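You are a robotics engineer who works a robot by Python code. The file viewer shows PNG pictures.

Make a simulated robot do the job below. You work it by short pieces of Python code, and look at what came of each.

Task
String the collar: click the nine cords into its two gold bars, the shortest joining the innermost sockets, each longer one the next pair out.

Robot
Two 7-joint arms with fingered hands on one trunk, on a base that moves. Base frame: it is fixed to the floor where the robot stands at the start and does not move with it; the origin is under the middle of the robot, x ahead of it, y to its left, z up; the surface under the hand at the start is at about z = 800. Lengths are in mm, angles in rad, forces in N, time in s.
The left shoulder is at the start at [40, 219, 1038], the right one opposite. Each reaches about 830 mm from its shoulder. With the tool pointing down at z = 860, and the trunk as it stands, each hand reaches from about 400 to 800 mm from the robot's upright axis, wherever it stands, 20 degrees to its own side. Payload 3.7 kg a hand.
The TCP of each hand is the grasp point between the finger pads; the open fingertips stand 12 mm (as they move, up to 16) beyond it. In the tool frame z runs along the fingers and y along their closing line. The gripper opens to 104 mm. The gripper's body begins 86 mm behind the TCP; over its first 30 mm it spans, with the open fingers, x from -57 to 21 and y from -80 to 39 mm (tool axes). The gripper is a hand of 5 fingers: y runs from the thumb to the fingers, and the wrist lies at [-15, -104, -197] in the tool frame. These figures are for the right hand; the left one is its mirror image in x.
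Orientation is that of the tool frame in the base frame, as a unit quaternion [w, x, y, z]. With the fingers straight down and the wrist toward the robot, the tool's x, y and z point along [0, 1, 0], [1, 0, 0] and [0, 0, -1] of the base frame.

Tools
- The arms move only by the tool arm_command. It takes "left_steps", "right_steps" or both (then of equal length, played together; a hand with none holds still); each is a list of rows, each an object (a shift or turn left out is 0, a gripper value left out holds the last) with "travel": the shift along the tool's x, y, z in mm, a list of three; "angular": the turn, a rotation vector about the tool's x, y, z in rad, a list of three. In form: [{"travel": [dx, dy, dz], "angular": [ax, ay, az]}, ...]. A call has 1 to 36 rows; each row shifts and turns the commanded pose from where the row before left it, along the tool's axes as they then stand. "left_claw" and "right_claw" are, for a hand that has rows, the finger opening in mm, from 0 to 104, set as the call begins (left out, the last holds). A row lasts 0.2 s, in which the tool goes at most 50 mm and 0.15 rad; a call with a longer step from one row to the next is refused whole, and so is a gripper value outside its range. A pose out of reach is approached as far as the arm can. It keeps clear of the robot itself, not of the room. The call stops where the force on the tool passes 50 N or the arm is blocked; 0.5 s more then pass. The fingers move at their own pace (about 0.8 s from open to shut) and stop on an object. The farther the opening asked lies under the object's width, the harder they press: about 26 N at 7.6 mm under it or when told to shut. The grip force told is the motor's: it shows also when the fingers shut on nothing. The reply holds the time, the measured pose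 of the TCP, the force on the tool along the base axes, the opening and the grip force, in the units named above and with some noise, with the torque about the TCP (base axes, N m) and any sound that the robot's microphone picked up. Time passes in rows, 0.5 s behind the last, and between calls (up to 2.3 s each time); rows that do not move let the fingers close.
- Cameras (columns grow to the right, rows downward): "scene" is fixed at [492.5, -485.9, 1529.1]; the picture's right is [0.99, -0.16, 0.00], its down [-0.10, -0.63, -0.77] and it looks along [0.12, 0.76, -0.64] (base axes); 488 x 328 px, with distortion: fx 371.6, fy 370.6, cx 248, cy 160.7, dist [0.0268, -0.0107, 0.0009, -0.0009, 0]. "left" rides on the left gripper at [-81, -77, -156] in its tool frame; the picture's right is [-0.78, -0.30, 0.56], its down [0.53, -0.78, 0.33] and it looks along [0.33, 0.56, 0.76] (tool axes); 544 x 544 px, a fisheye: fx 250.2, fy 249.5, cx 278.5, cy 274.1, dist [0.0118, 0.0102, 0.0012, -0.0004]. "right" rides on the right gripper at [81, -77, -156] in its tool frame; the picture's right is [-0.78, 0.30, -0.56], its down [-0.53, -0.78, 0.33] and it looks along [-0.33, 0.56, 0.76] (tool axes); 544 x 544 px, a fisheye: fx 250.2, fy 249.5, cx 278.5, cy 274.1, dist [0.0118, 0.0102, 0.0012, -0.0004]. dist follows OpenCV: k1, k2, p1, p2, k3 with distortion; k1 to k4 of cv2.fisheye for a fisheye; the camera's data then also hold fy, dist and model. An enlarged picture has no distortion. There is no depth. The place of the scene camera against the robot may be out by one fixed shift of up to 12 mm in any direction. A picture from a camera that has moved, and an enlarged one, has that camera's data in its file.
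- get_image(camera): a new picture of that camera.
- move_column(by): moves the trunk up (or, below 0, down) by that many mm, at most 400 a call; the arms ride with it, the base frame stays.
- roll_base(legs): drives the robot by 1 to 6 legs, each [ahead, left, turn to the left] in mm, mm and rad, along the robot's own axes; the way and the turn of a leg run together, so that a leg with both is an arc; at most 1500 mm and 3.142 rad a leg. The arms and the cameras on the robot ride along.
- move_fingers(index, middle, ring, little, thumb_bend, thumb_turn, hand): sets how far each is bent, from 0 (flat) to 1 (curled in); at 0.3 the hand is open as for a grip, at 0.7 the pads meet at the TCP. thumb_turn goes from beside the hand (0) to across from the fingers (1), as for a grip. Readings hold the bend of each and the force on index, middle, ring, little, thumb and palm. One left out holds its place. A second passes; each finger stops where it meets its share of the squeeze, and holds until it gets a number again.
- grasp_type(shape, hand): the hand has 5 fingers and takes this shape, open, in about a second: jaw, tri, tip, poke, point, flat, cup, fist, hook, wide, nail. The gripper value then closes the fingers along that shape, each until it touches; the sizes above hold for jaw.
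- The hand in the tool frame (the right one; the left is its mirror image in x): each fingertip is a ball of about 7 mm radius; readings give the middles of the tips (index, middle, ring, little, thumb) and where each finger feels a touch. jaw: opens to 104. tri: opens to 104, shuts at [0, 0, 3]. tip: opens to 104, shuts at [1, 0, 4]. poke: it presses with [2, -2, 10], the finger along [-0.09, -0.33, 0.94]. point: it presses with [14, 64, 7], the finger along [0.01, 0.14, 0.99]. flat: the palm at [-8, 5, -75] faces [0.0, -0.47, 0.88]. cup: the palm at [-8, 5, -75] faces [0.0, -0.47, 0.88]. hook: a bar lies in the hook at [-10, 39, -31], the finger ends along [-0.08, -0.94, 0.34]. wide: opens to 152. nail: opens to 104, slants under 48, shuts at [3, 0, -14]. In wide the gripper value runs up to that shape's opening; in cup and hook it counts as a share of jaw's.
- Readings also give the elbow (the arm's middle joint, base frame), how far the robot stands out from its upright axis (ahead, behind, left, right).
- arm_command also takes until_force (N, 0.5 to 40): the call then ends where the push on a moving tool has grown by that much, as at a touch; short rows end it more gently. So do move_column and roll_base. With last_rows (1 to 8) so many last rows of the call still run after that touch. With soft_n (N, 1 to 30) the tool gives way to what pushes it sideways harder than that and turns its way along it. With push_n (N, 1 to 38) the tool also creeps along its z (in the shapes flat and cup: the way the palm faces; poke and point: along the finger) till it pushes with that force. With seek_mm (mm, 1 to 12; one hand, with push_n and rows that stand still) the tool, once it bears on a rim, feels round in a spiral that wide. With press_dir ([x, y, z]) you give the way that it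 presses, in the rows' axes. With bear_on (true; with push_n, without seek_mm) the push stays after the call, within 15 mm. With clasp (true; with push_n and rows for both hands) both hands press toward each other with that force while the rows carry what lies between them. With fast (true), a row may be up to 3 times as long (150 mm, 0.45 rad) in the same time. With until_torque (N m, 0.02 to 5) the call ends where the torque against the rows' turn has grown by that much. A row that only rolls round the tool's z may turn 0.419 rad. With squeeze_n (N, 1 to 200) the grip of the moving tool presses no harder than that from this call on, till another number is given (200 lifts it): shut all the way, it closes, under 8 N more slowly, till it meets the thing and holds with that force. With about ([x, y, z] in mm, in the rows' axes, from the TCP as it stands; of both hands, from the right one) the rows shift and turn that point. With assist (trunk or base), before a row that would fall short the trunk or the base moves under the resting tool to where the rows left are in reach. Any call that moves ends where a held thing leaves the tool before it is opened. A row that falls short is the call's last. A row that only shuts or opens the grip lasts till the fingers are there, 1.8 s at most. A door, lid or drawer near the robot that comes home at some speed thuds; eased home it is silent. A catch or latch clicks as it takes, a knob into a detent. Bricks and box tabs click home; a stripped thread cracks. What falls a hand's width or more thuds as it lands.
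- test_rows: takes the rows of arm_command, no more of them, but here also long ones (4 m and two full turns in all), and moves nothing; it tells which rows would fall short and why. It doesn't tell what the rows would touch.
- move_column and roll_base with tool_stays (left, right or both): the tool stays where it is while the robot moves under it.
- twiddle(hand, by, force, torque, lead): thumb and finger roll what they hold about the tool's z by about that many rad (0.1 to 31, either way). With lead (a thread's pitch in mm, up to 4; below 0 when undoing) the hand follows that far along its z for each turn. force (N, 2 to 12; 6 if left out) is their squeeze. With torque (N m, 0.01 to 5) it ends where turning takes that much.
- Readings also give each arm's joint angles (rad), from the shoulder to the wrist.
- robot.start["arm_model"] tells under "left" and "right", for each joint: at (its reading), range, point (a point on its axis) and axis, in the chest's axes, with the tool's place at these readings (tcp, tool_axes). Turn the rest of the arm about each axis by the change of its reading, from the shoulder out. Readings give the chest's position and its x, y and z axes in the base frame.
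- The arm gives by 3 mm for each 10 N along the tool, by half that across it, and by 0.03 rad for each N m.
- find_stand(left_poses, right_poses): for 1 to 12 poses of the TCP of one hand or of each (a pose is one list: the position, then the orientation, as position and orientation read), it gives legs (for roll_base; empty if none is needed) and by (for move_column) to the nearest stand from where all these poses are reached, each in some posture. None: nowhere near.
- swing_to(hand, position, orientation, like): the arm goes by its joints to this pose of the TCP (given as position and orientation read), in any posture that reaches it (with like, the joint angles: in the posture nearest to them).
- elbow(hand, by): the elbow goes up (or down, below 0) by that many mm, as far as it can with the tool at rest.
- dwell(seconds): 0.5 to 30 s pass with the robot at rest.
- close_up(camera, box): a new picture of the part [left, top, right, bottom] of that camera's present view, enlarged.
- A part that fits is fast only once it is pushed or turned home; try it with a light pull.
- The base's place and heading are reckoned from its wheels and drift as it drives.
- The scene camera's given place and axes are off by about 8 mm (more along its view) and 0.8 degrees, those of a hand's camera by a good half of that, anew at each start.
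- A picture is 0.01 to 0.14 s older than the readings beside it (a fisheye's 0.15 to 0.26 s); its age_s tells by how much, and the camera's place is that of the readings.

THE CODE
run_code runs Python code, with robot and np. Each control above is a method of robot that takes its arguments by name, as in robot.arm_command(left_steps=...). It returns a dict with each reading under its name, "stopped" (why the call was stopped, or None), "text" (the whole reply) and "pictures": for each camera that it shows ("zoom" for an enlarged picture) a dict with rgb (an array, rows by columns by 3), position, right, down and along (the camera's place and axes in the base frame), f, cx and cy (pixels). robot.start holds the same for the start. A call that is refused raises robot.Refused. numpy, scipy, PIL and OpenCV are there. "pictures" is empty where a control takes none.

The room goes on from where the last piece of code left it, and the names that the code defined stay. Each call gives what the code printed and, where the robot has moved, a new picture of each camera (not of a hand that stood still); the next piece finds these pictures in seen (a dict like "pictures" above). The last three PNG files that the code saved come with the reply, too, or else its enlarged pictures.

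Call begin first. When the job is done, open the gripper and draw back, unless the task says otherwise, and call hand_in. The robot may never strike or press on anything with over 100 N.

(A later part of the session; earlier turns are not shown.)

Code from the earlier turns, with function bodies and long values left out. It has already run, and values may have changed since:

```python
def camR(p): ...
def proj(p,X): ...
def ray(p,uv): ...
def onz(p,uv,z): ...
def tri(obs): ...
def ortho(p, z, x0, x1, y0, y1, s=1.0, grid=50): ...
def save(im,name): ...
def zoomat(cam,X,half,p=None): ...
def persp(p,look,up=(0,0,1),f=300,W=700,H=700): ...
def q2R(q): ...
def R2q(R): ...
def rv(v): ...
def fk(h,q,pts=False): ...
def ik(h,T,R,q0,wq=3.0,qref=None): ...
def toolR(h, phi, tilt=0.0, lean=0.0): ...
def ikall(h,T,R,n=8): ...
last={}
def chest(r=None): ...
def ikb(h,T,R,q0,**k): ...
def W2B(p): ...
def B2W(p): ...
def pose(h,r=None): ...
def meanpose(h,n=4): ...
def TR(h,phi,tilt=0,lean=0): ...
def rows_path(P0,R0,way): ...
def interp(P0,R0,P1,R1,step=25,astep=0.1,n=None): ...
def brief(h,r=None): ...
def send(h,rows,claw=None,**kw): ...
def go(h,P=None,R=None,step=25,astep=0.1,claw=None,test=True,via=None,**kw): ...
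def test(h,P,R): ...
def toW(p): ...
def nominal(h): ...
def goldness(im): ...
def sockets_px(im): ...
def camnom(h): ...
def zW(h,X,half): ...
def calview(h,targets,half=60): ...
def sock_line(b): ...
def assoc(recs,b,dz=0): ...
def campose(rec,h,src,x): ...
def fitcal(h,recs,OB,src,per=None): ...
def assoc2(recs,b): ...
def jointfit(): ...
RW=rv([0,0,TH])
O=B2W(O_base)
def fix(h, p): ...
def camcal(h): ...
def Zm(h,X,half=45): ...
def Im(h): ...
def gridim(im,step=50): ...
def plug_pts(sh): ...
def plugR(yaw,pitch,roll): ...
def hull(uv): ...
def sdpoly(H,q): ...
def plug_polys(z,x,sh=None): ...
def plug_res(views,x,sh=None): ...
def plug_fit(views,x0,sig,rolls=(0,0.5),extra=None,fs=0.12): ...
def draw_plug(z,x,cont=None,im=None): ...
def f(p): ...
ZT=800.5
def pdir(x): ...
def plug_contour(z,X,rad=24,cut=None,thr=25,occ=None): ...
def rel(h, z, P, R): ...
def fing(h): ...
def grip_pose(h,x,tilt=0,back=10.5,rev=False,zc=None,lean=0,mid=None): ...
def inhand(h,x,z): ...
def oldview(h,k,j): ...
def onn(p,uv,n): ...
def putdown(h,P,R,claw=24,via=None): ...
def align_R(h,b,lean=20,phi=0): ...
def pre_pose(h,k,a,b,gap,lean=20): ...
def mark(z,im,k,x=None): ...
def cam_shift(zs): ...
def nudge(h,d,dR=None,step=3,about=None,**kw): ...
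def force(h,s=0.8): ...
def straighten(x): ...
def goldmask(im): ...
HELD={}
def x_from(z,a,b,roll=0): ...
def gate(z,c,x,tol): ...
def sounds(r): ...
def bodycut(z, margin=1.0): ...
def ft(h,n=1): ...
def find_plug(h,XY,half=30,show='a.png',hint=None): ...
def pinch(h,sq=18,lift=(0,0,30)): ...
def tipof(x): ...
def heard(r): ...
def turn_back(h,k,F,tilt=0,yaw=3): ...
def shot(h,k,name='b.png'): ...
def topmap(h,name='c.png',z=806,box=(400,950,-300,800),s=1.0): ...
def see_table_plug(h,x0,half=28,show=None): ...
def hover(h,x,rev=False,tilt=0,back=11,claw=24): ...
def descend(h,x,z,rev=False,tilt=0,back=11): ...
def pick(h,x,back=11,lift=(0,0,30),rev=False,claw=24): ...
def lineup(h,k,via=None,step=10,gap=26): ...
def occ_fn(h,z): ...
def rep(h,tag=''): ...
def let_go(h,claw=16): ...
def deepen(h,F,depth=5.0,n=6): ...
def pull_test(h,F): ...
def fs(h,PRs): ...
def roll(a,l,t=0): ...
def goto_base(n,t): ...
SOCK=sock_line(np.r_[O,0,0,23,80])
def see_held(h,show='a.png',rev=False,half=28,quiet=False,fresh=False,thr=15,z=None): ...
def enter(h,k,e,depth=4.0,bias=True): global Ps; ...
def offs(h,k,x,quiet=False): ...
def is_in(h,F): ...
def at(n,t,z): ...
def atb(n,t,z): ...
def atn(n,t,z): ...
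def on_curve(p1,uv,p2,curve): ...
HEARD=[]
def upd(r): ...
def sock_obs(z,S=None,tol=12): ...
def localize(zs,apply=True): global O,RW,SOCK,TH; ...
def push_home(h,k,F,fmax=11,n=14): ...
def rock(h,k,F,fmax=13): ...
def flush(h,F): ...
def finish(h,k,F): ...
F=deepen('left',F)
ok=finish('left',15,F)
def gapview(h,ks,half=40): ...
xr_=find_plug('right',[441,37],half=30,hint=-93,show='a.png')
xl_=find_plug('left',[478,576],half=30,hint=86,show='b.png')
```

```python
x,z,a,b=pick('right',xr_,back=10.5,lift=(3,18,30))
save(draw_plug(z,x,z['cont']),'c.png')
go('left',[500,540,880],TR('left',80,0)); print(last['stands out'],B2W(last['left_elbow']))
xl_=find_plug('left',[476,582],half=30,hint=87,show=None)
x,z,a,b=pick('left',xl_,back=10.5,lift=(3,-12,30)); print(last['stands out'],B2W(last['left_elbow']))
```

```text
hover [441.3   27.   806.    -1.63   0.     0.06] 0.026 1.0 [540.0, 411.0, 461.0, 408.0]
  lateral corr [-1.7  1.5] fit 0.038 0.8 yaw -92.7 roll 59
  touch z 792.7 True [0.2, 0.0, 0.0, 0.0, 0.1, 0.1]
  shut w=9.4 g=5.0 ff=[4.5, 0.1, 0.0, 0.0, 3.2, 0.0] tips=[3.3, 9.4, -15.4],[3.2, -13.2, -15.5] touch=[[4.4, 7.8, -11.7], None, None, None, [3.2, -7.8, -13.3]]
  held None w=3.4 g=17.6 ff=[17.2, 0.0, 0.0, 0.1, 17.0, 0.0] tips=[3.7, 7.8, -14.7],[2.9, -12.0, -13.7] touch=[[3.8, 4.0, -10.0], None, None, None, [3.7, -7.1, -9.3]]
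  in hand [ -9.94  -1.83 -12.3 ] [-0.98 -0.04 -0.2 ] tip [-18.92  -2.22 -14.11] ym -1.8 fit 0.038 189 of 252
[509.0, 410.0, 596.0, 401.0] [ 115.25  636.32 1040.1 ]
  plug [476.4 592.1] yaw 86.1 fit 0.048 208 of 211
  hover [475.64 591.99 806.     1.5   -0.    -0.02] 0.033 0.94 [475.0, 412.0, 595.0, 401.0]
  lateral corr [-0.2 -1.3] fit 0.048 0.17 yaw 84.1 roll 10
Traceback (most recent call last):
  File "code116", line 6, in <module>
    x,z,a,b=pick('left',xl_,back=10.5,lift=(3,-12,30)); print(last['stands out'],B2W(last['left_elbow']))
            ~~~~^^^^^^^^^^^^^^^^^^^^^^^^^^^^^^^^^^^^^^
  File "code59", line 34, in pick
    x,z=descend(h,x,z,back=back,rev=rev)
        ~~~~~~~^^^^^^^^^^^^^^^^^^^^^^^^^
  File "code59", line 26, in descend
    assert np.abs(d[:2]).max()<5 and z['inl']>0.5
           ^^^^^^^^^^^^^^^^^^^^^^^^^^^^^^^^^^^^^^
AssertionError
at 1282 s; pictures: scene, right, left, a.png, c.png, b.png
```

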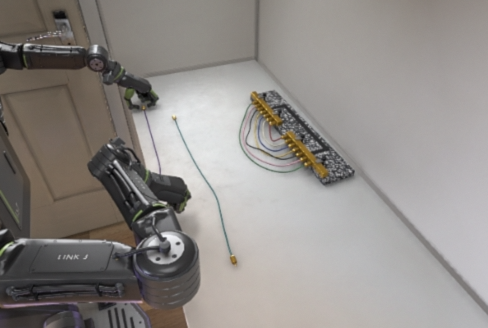

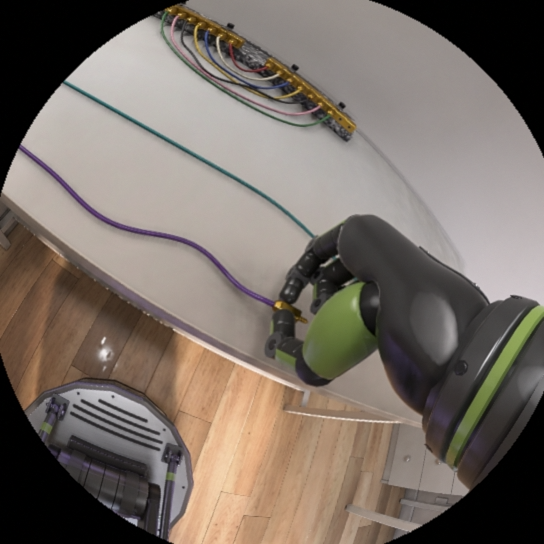

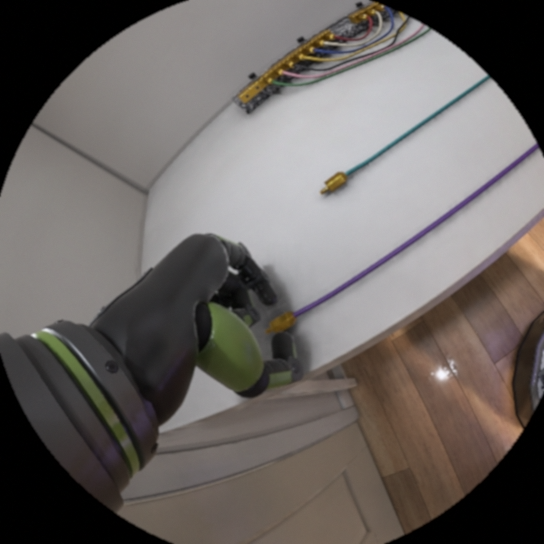

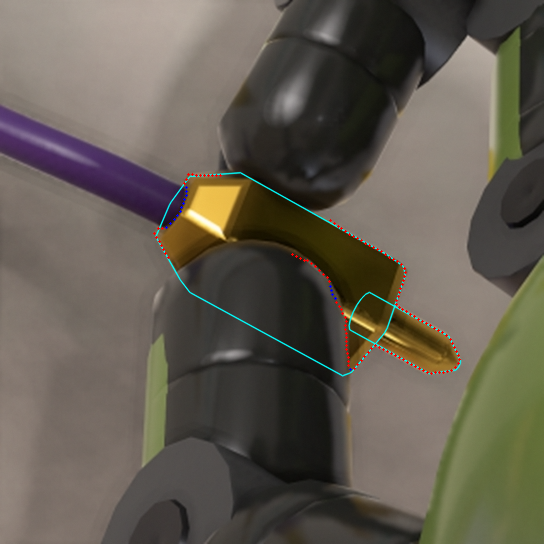

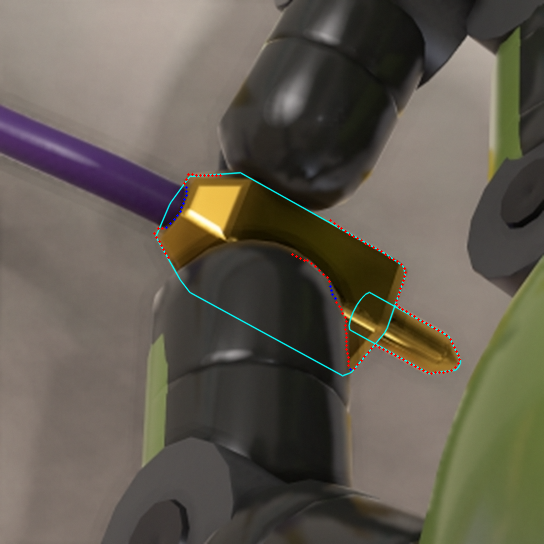

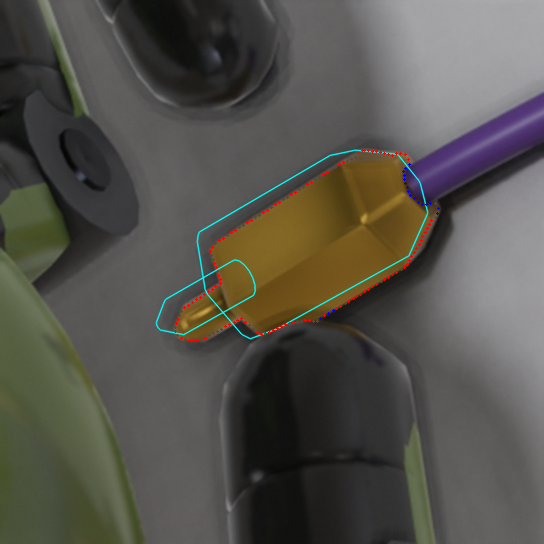

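```python
def see_table_plug(h,x0,half=28,show=None):
    x0=np.array(x0,float); C=x0[:3]-6*pdir(x0); z=Zm(h,C,half); c=plug_contour(z,C,rad=26); z['cont']=c; best=None
    for d in[(0,0),(2,0),(-2,0),(0,2),(0,-2)]:
        x=np.r_[x0[:2]+d,ZT+5.5,x0[3],0,0]
        for tol,rolls in((4.0,(0,)),(1.5,(0,)),(0.7,(0,))):
            x[2]=ZT+5.5; x[4]=0
            x,e=plug_fit([(z,gate(z,c,x,tol))],x,[9,9,0.01,1,.004,1],rolls=rolls)
        n=gate(z,c,x,0.3)[1].sum()/max(1,c[1].sum())
        if best is None or n>best[0]: best=(n,x,e)
        if n>0.75: break
    z['inl'],x,e=best
    if show: save(draw_plug(z,x,c),show)
    return x,e,z
x,e,z=see_table_plug('left',xl_,show='b.png'); print(x,e,z['inl'])
assert z['inl']>0.6
x,z=descend('left',x,z,back=10.5); pinch('left',lift=(3,-12,30)); x,z,a,b=see_held('left',fresh=True)
```

```text
[473.63 589.71 806.     1.48  -0.03   0.05] 0.0789760454955102 0.8040540540540541
  lateral corr [2.7 2.8] fit 0.027 0.94 yaw 86.1 roll 58
  touch z 793.4 True [0.7, 0.1, 0.0, 0.0, 0.2, 0.0]
  shut w=8.6 g=4.5 ff=[5.8, 0.0, 0.0, 0.1, 4.8, 0.0] tips=[-4.1, 10.2, -14.4],[-3.5, -13.1, -16.1] touch=[[-4.0, 7.5, -11.3], None, None, None, [-2.9, -7.9, -13.0]]
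  held None w=3.4 g=18.0 ff=[17.0, 0.0, 0.0, 0.1, 17.7, 0.0] tips=[-3.9, 7.5, -12.4],[-3.0, -11.7, -14.4] touch=[[-2.2, 3.2, -10.5], None, None, None, [-1.3, -6.9, -8.3]]
  in hand [  8.26  -2.12 -11.26] [ 0.98 -0.04 -0.19] tip [ 17.24  -2.46 -13.03] ym -1.8 fit 0.023 171 of 177
at 1292 s; pictures: scene, left, b.png, a.png
```

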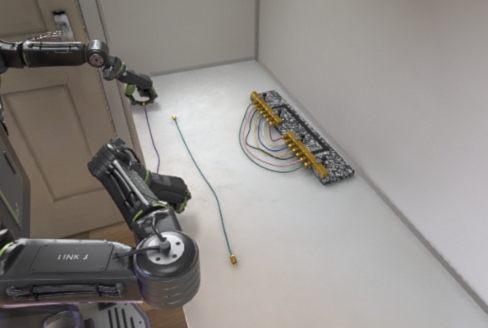

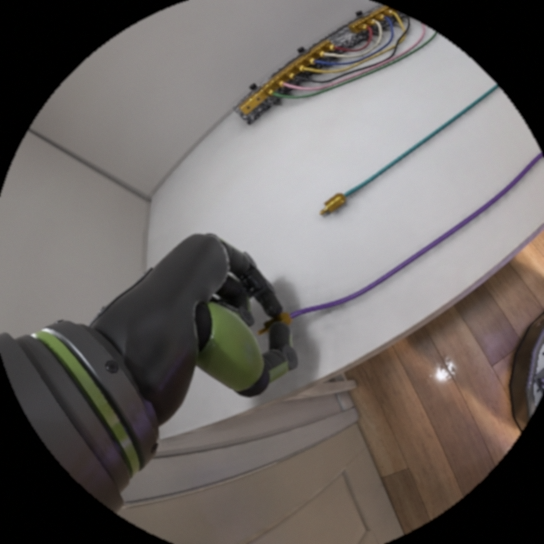

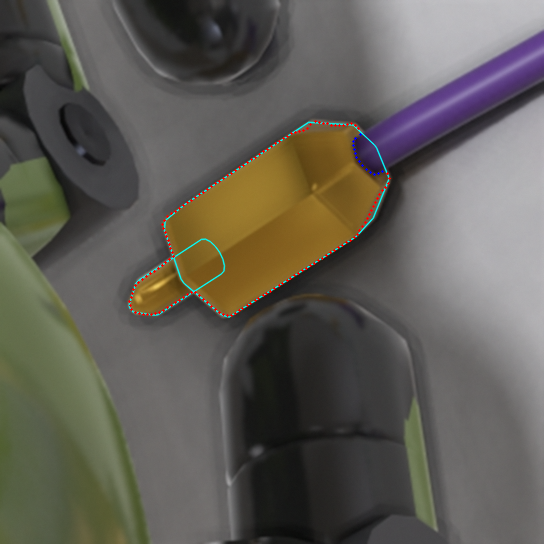

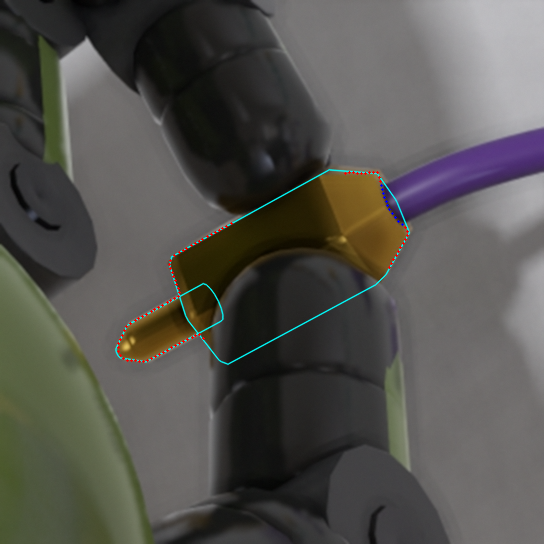

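```python
def go2(PL,RL,PR,RR,step=14,astep=0.08,**kw):
    a,b=pose('left'),pose('right'); PL=np.array(PL,float); PR=np.array(PR,float)
    n=max(len(interp(*a,PL,RL,step,astep)),len(interp(*b,PR,RR,step,astep)))
    L=rows_path(*a,interp(*a,PL,RL,n=n)); R_=rows_path(*b,interp(*b,PR,RR,n=n))
    t=robot.test_rows(left_steps=L[:36],right_steps=R_[:36])['text']
    if not t.startswith('every'): print(t[:400]); raise Exception('reach')
    for i in range(0,n,36):
        r=upd(robot.arm_command(left_steps=L[i:i+36],right_steps=R_[i:i+36],**kw))
        if r['stopped']: print(r['stopped']); break
    print('  ',pose('left')[0].round(),pose('right')[0].round(),last['stands out'],last['left_width'],last['right_width'])
PL,RL=pose('left'); PR,RR=pose('right')
go2(PL+[0,-6,92],RL,PR+[0,4,92],RR,step=10)
go2([475,350,915],TR('left',72,0),[462,-150,915],TR('right',-75,0))
assert last['stands out'][2]<600
goto_base(257,192); upd(robot.dwell(seconds=2)); print(pose('left')[0],pose('right')[0])
LZ=[Zm('right',SOCK[0]+[0,10,0],40),Zm('left',SOCK[17]-[0,10,0],40),Zm('left',SOCK[0]+[0,10,0],20)]
for q in LZ: print([(int(i),)+tuple((onz(q,uv,O[2])-SOCK[i])[:2].round(1).tolist()) for i,uv in sock_obs(q,tol=12)])
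save(np.hstack([mark(q,q['rgb'].copy(),0) for q in LZ]),'a.png')
```

```text
[481. 566. 913.] [445.  59. 916.] [482.0, 411.0, 596.0, 402.0] 3.3 3.7
   [474. 349. 913.] [ 462. -152.  910.] [475.0, 407.0, 587.0, 589.0] 3.3 3.6
  base [259.1 190.6] 0.009 [475.0, 407.0, 587.0, 588.0] []
[684.82 445.1  914.1 ] [672.38 -55.12 909.9 ]
[(1, 0.1, 3.6), (0, 0.2, 3.7)]
[]
[(0, 2.1, 2.4), (1, 2.0, 2.5)]
at 1304 s; pictures: scene, right, left, a.png
```

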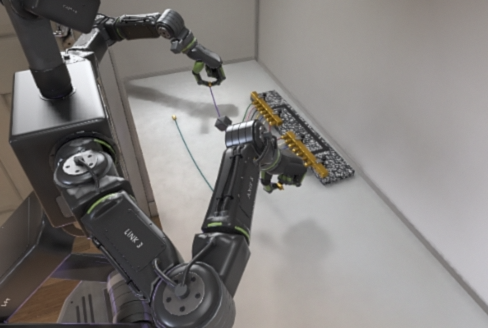

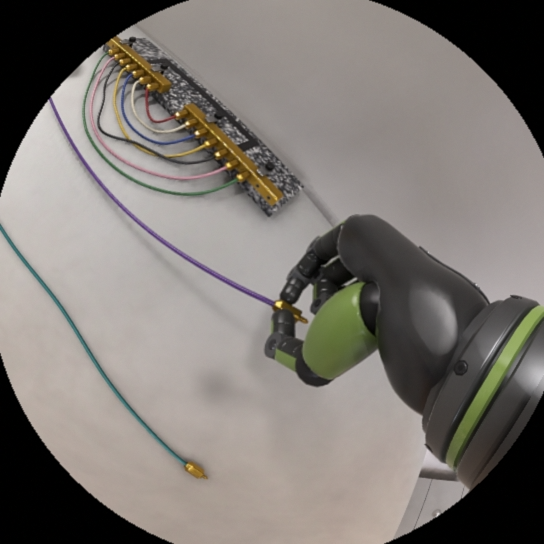

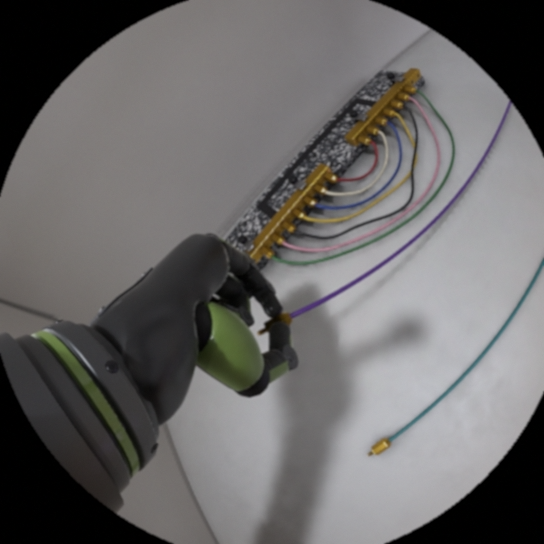

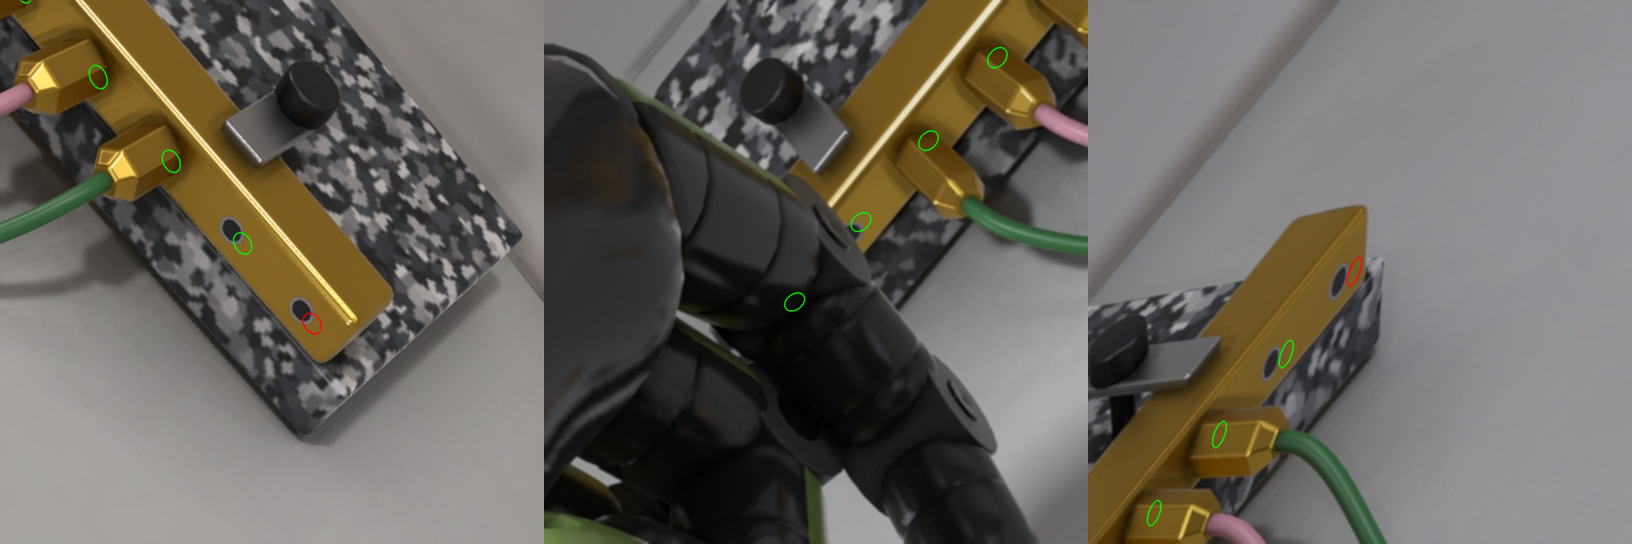

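```python
print(pose('left')[0],pose('right')[0])
print(HELD)
print(np.round(SOCK,1))
r=robot.get_image(camera='scene')
from PIL import Image
Image.fromarray(r['pictures']['scene']['rgb']).resize((976,656)).save('scene.png')
r=robot.get_image(camera='left');Image.fromarray(r['pictures']['left']['rgb']).save('l.png')
r=robot.get_image(camera='right');Image.fromarray(r['pictures']['right']['rgb']).save('r.png')
```

```text
[684.82 445.1  914.1 ] [672.38 -55.12 909.9 ]
{'right': (array([ -9.94,  -1.83, -12.3 ]), array([-0.98, -0.04, -0.2 ])), 'left': (array([  8.26,  -2.12, -11.26]), array([ 0.98, -0.04, -0.19]))}
[[840.5  21.7 832.3]
 [840.5  44.7 832.3]
 [840.5  67.7 832.3]
 [840.5  90.7 832.3]
 [840.5 113.7 832.3]
 [840.5 136.7 832.3]
 [840.5 159.7 832.3]
 [840.5 182.7 832.3]
 [840.5 205.7 832.3]
 [840.5 285.7 832.3]
 [840.5 308.7 832.3]
 [840.5 331.7 832.3]
 [840.5 354.7 832.3]
 [840.5 377.7 832.3]
 [840.5 400.7 832.3]
 [840.5 423.7 832.3]
 [840.5 446.7 832.3]
 [840.5 469.7 832.3]]
at 1304 s; pictures: scene.png, l.png, r.png
```

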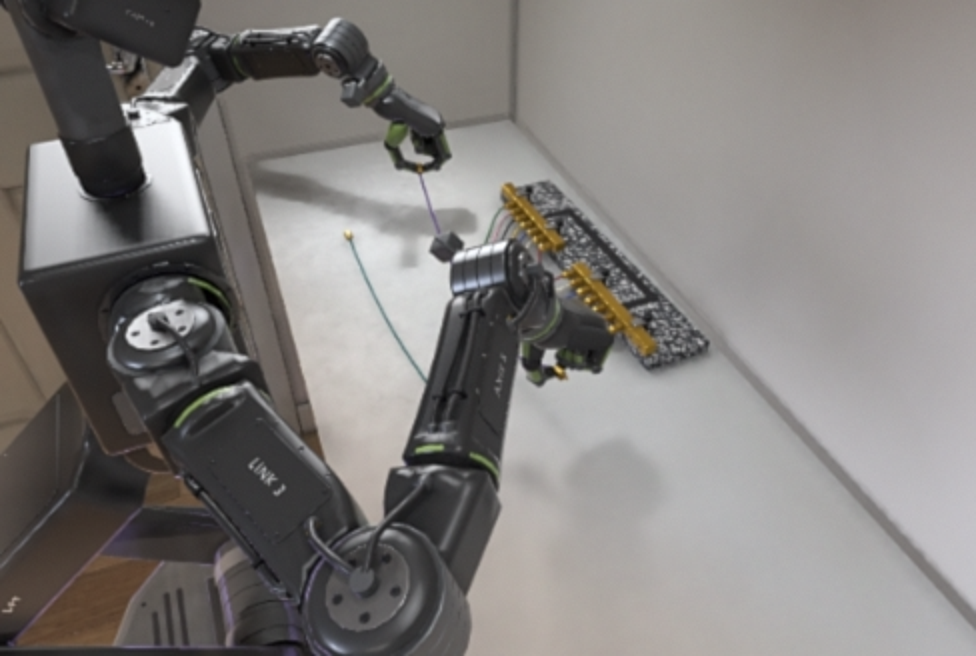

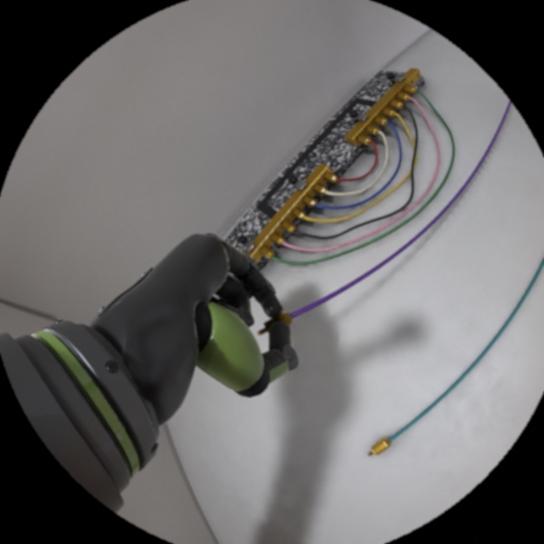

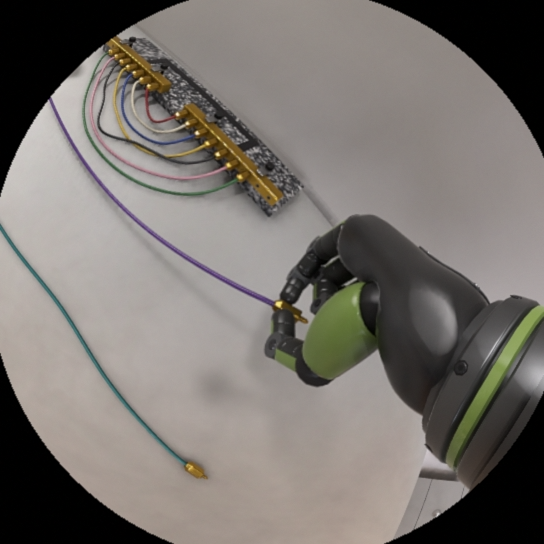

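```python
RL=pose('left')[1]; RR=pose('right')[1]
go2([655,448,850],RL,[655,-45,850],RR,step=10)
upd(robot.dwell(seconds=0.7))
zl=Zm('left',(SOCK[16]+SOCK[17])/2,45); zr=Zm('right',(SOCK[0]+SOCK[1])/2,45)
for z in(zl,zr): print([(i,(onz(z,uv,O[2])-SOCK[i]).round(1)) for i,uv in sock_obs(z)])
save(np.hstack([zl['rgb'],zr['rgb']]),'a.png')
topmap('right','c.png',box=(400,950,-300,800))
```

```text
[653. 448. 851.] [656. -44. 852.] [445.0, 407.0, 595.0, 589.0] 3.1 3.6
[(np.int64(16), array([-0. ,  3.9,  0. ]))]
[(np.int64(1), array([2.3, 4.6, 0. ])), (np.int64(0), array([2.3, 4.5, 0. ]))]
at 1307 s; pictures: scene, right, left, a.png, c.png
```

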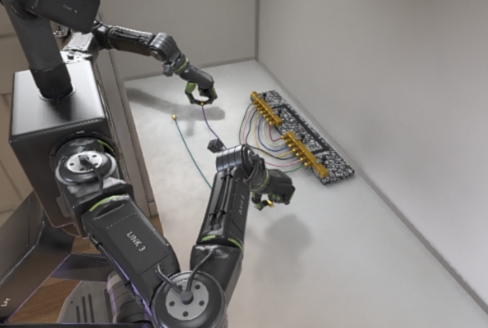

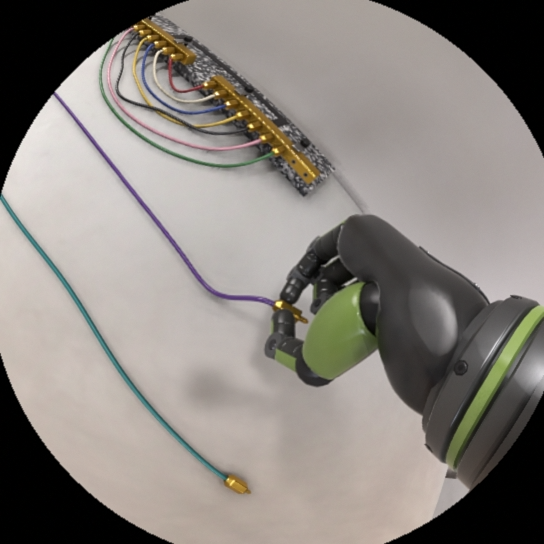

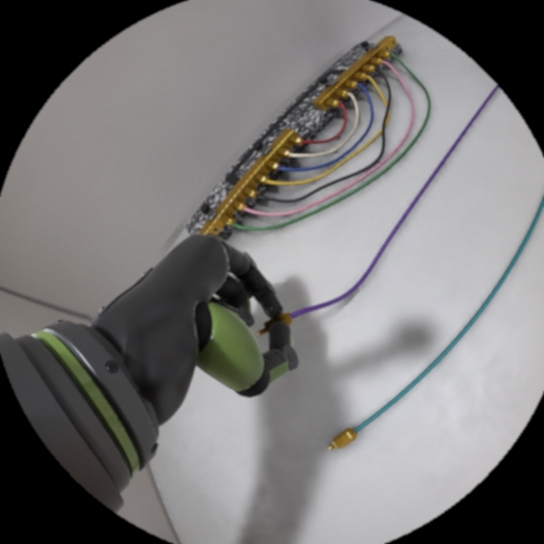

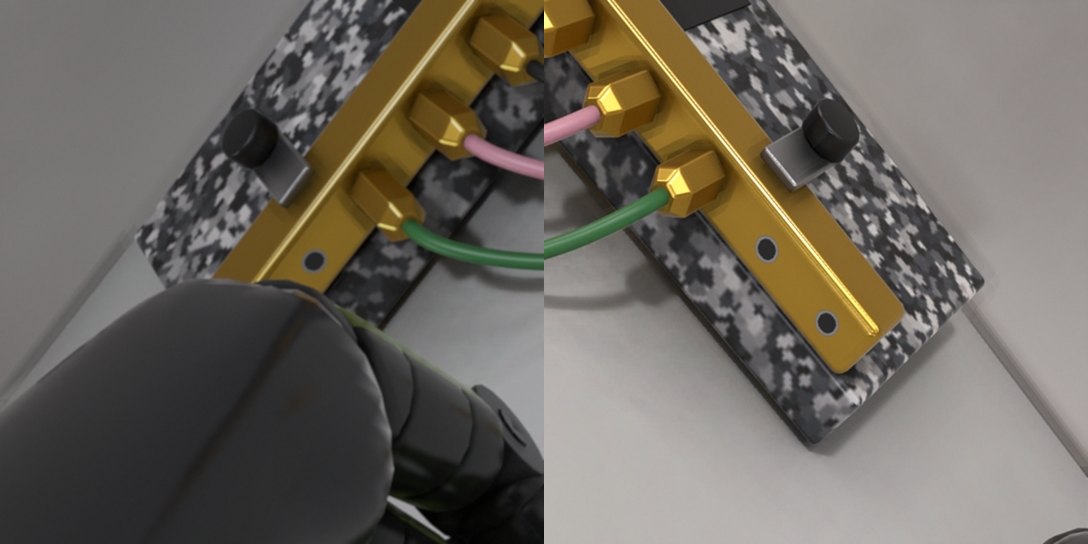

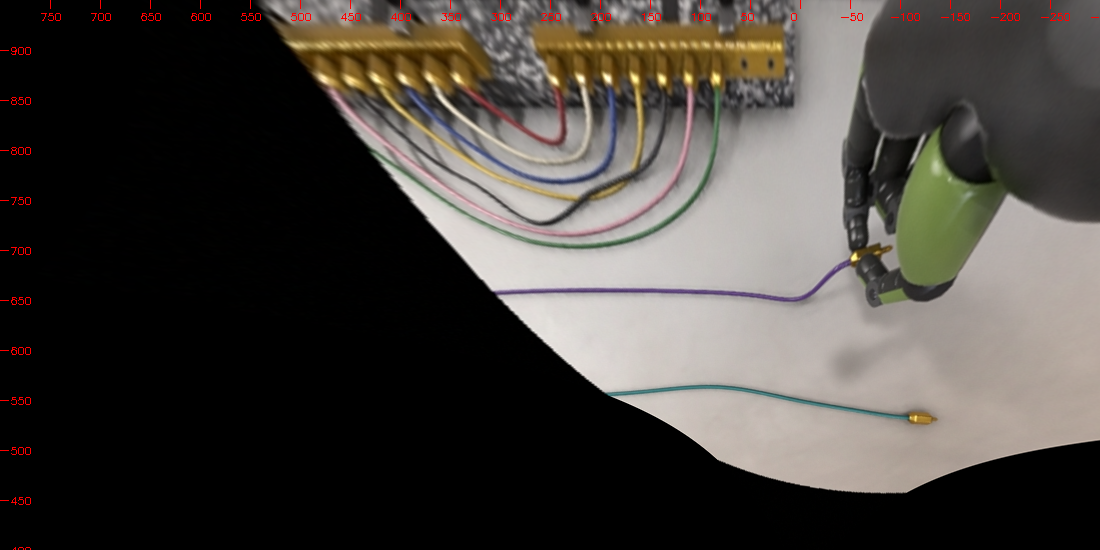

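```python
LZ=[zl,zr]
go2([700,468,832],TR('left',50,-3,-7),[705,-10,832],TR('right',-45,-5,8),step=10)
go2([745,466,832],TR('left',25,-3,-7),[750,22,836],TR('right',-12,-8,12),step=10)
upd(robot.dwell(seconds=0.7))
zl=Zm('left',(SOCK[16]+SOCK[17])/2,45); zr=Zm('right',(SOCK[0]+SOCK[1])/2,45)
for z in(zl,zr): print([(i,(onz(z,uv,O[2])-SOCK[i]).round(1)) for i,uv in sock_obs(z)])
save(np.hstack([zl['rgb'],zr['rgb']]),'a.png')
LZ+= [zl,zr]
localize(LZ,apply=False)
```

```text
[700. 468. 831.] [705.  -8. 832.] [500.0, 407.0, 596.0, 583.0] 3.1 3.6
   [746. 466. 832.] [751.  21. 836.] [562.0, 405.0, 569.0, 532.0] 3.1 3.6
[]
[]
  localize 3 [1.18 4.36] 5.1 mrad rms 0.2
at 1312 s; pictures: scene, right, left, a.png
```

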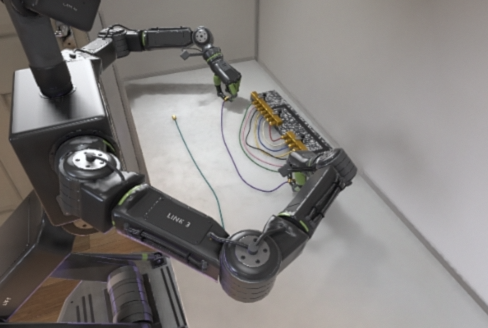

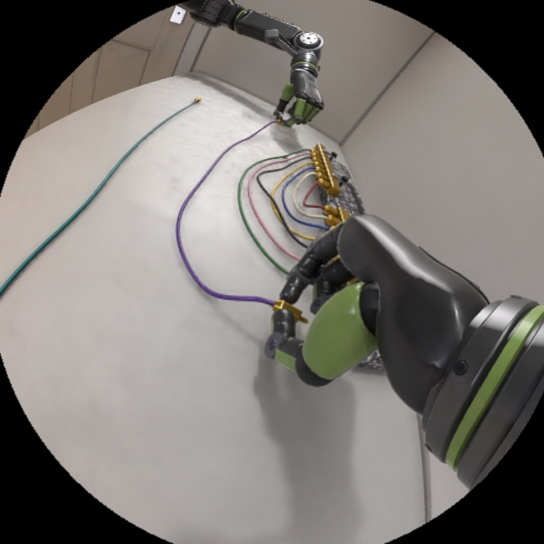

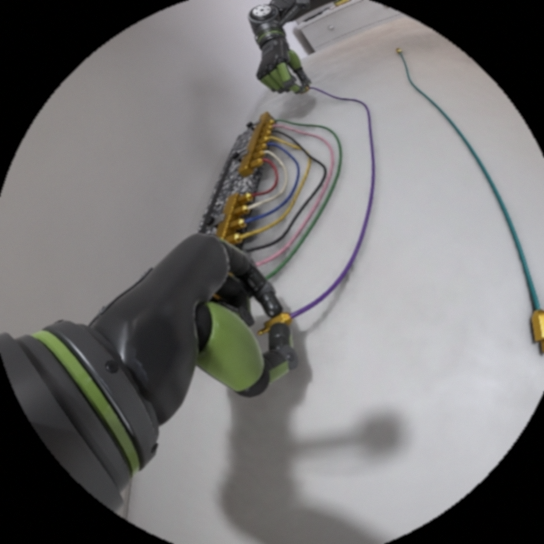

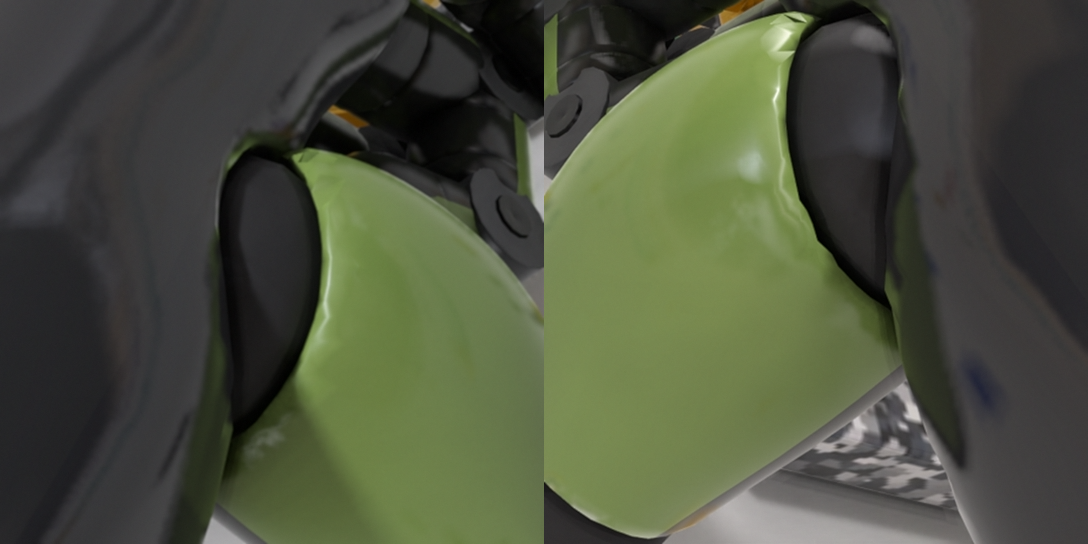

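```python
localize(LZ)
x,e=lineup('right',1,via=[([772,SOCK[1,1]-12,842],TR('right',-5,-8,12))],step=8)
print(pose('right')[0],last['right_finger forces'])
```

```text
localize 3 [1.18 4.36] 5.1 mrad rms 0.2
  O [842.9  245.79 832.3 ] 15.86425932631775
  in hand [ -9.84  -1.25 -12.07] [-0.98 -0.02 -0.18] tip [-18.85  -1.48 -13.73] ym -1.4 fit 0.02 185 of 189
  tip-socket [-27.53   1.04  -0.39] angles [ 1.4 -0.8] cam shift [-0.9  0.5 -0.3] 0 0
  tip-socket [-7.44  0.44  0.5 ] angles [0.4 0.1] cam shift [-0.9  0.5 -0.3] 0 0
[815.17  48.72 823.8 ] [17.7, 0.0, 0.0, 0.0, 17.8, 0.1]
at 1317 s; pictures: scene, right, a.png
```

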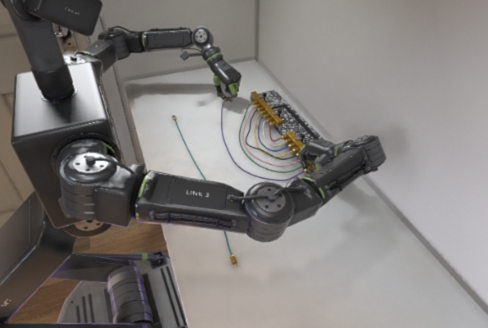

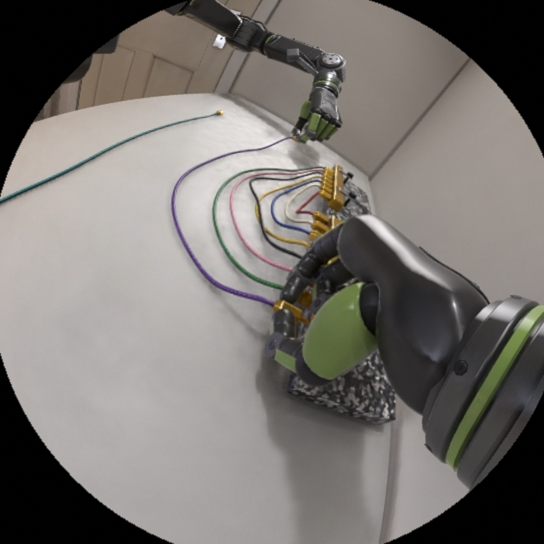

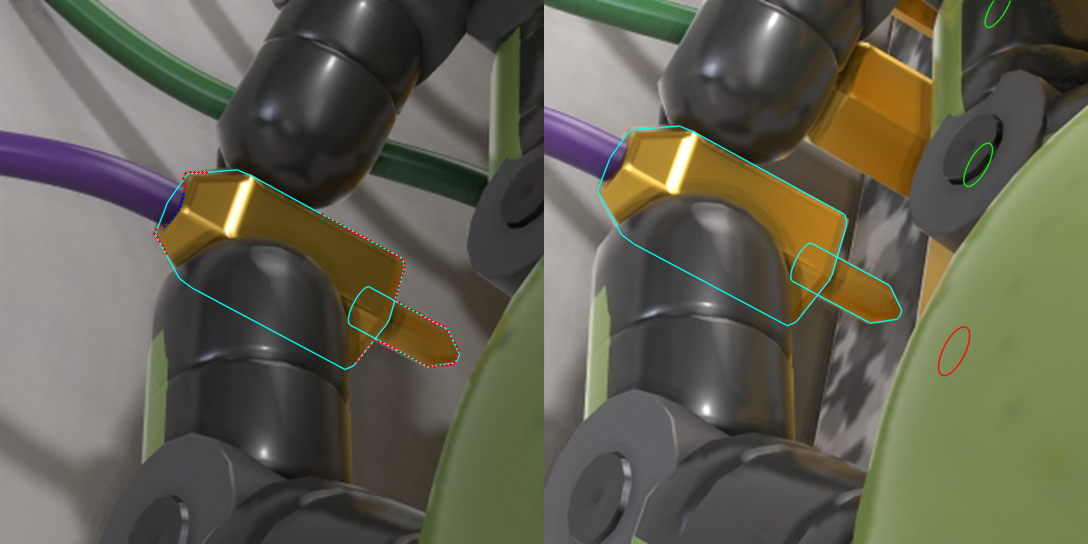

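```python
F,r=enter('right',1,e)
F=deepen('right',F)
shot('right',1)
P,R=pose('right'); z=Zm('right',P+R@HELD['right'][0],28); save(mark(z,z['rgb'],1),'a.png')
```

```text
enter STOP d=-1.3 F=[ 0.5 -1.  -1.4] Tz=-0.04 i/t=17.2/19.0
  deepen[] d=-1.4 F=[ 0.2 -0.3 -1.7] Tz=-0.02 i/t=17.9/18.6
  deepen[] d=-1.1 F=[-2.8 -0.5 -0.8] Tz=0.01 i/t=17.7/18.3
  deepen[] d=2.4 F=[-4.2  0.1 -0.2] Tz=-0.01 i/t=18.3/18.1
  deepen[] d=0.5 F=[-5.   0.2 -0.2] Tz=0.00 i/t=18.3/17.8
  deepen[] d=2.7 F=[-6.6  0.  -0. ] Tz=0.01 i/t=18.5/18.0
at 1329 s; pictures: scene, right, b.png, a.png
```

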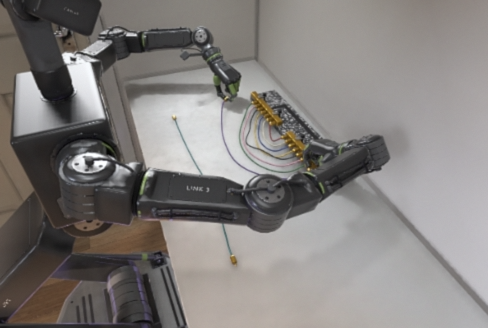

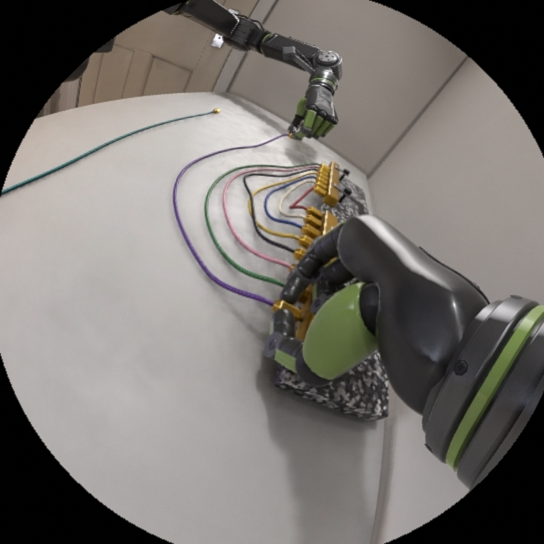

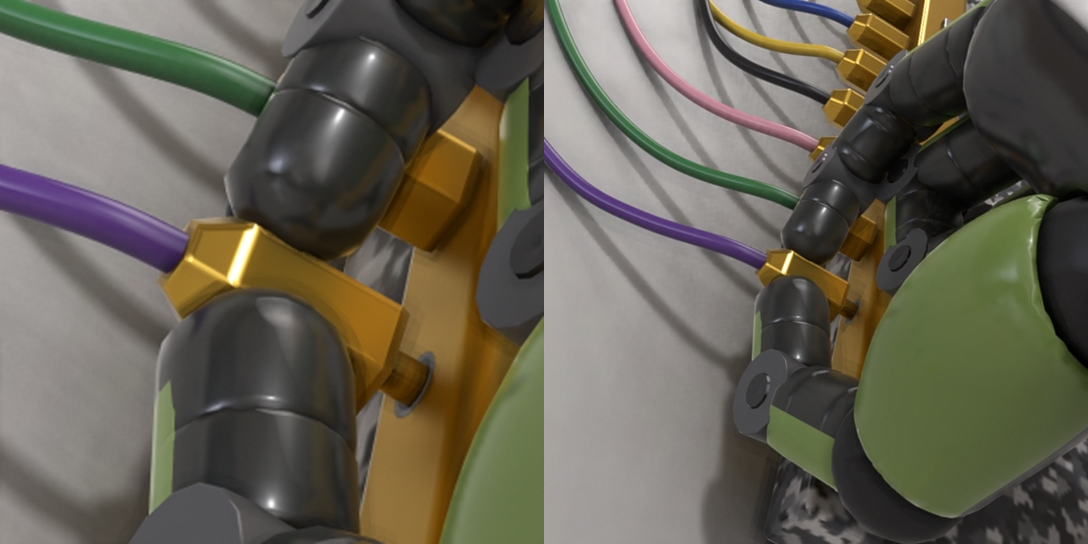

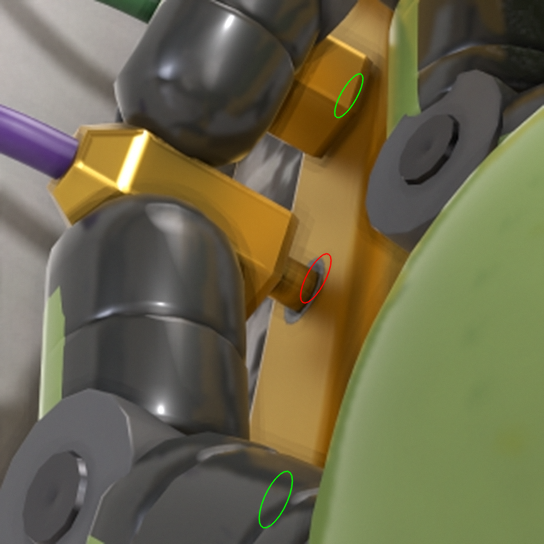

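```python
def finish(h,k,F,fm=10.5):
    n0=len(HEARD); F=turn_back(h,k,F,tilt=-1); ok=len(HEARD)>n0
    if not ok: ok,F=push_home(h,k,F,fmax=fm-1)
    if not ok: ok,F=rock(h,k,F,fmax=fm)
    if ok:
        for i in range(5):
            if F[0]<-(fm-1): break
            nudge(h,[0.7,0.12*F[1],0.12*F[2]]); F=rep(h,'  flush')
    shot(h,k,'c.png')
    if ok and pull_test(h,F): return let_go(h)
    return False
ok=finish('right',1,F); print(ok)
```

```text
turn[] d=3.2 F=[-5.2  1.1 -1.8] Tz=-0.01 i/t=19.7/18.0
  turn[] d=3.7 F=[-4.3  0.7 -0.6] Tz=0.02 i/t=23.7/18.6
  turn[] d=6.2 F=[-6.4  1.2 -1.5] Tz=0.03 i/t=24.5/19.3
  push d=5.9 F=[-6.9  1.9 -1.7] Tz=0.00 i/t=19.8/17.8
  push d=7.0 F=[-6.5  0.1 -0.4] Tz=-0.01 i/t=20.2/18.1
  push d=8.9 F=[-6.8 -0.3 -0.3] Tz=0.01 i/t=20.3/18.2
  push d=8.6 F=[-7.   0.2 -0.3] Tz=0.05 i/t=20.4/18.1
   [(1338.4, 'heard: snap')]
  flush d=8.7 F=[-8.3 -0.4  1.2] Tz=0.01 i/t=20.8/18.2
  flush d=8.9 F=[-10.3   0.1  -0.2] Tz=0.01 i/t=21.0/18.8
  pull [3.6 0.2 0.1] [ 8.5 -0.3 -0.8]
  open [] [0.0, 0.1, 0.1, 0.1, 0.0, 0.1]
  away []
True
at 1353 s; pictures: scene, right, c.png
```

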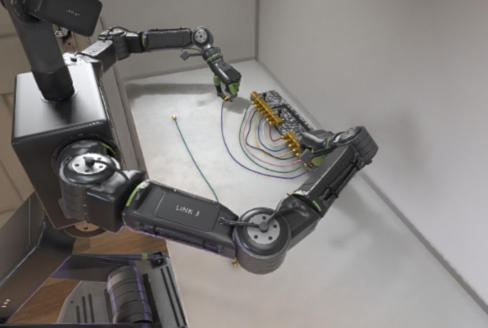

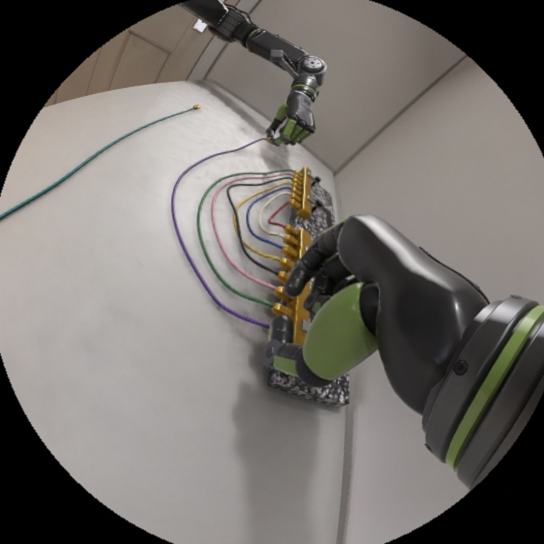

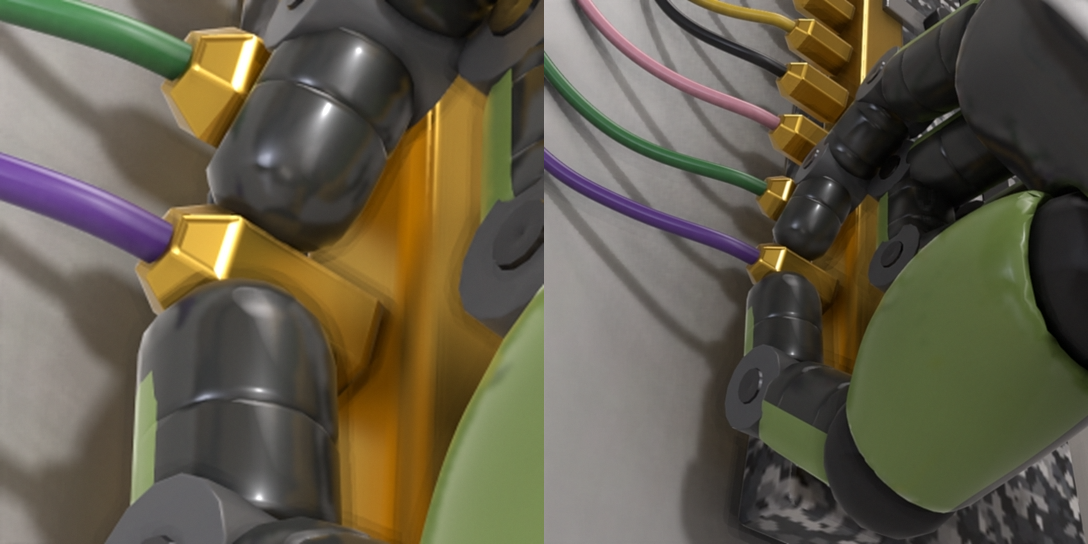

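```python
go('right',[765,-60,930],TR('right',-15,8),step=20)
x,e=lineup('left',16,via=[([770,SOCK[16,1]+12,834],TR('left',15,-5,-10))],step=8)
print(pose('left')[0],last['left_finger forces'],last['stands out'])
```

```text
in hand [  8.27  -2.23 -11.57] [ 0.97 -0.04 -0.22] tip [ 17.2   -2.57 -13.61] ym -1.9 fit 0.029 182 of 183
  tip-socket [-26.02  -0.43   1.13] angles [0.7 1.7] cam shift [-0.3 -0.7  0.2] 0 0
  tip-socket [-7.44 -1.18  0.3 ] angles [-0.1 -0.1] cam shift [-0.3 -0.7  0.2] 0 0
[815.89 442.32 824.4 ] [17.8, 0.0, 0.1, 0.1, 18.1, 0.0] [664.0, 406.0, 449.0, 556.0]
at 1361 s; pictures: scene, right, left, a.png
```

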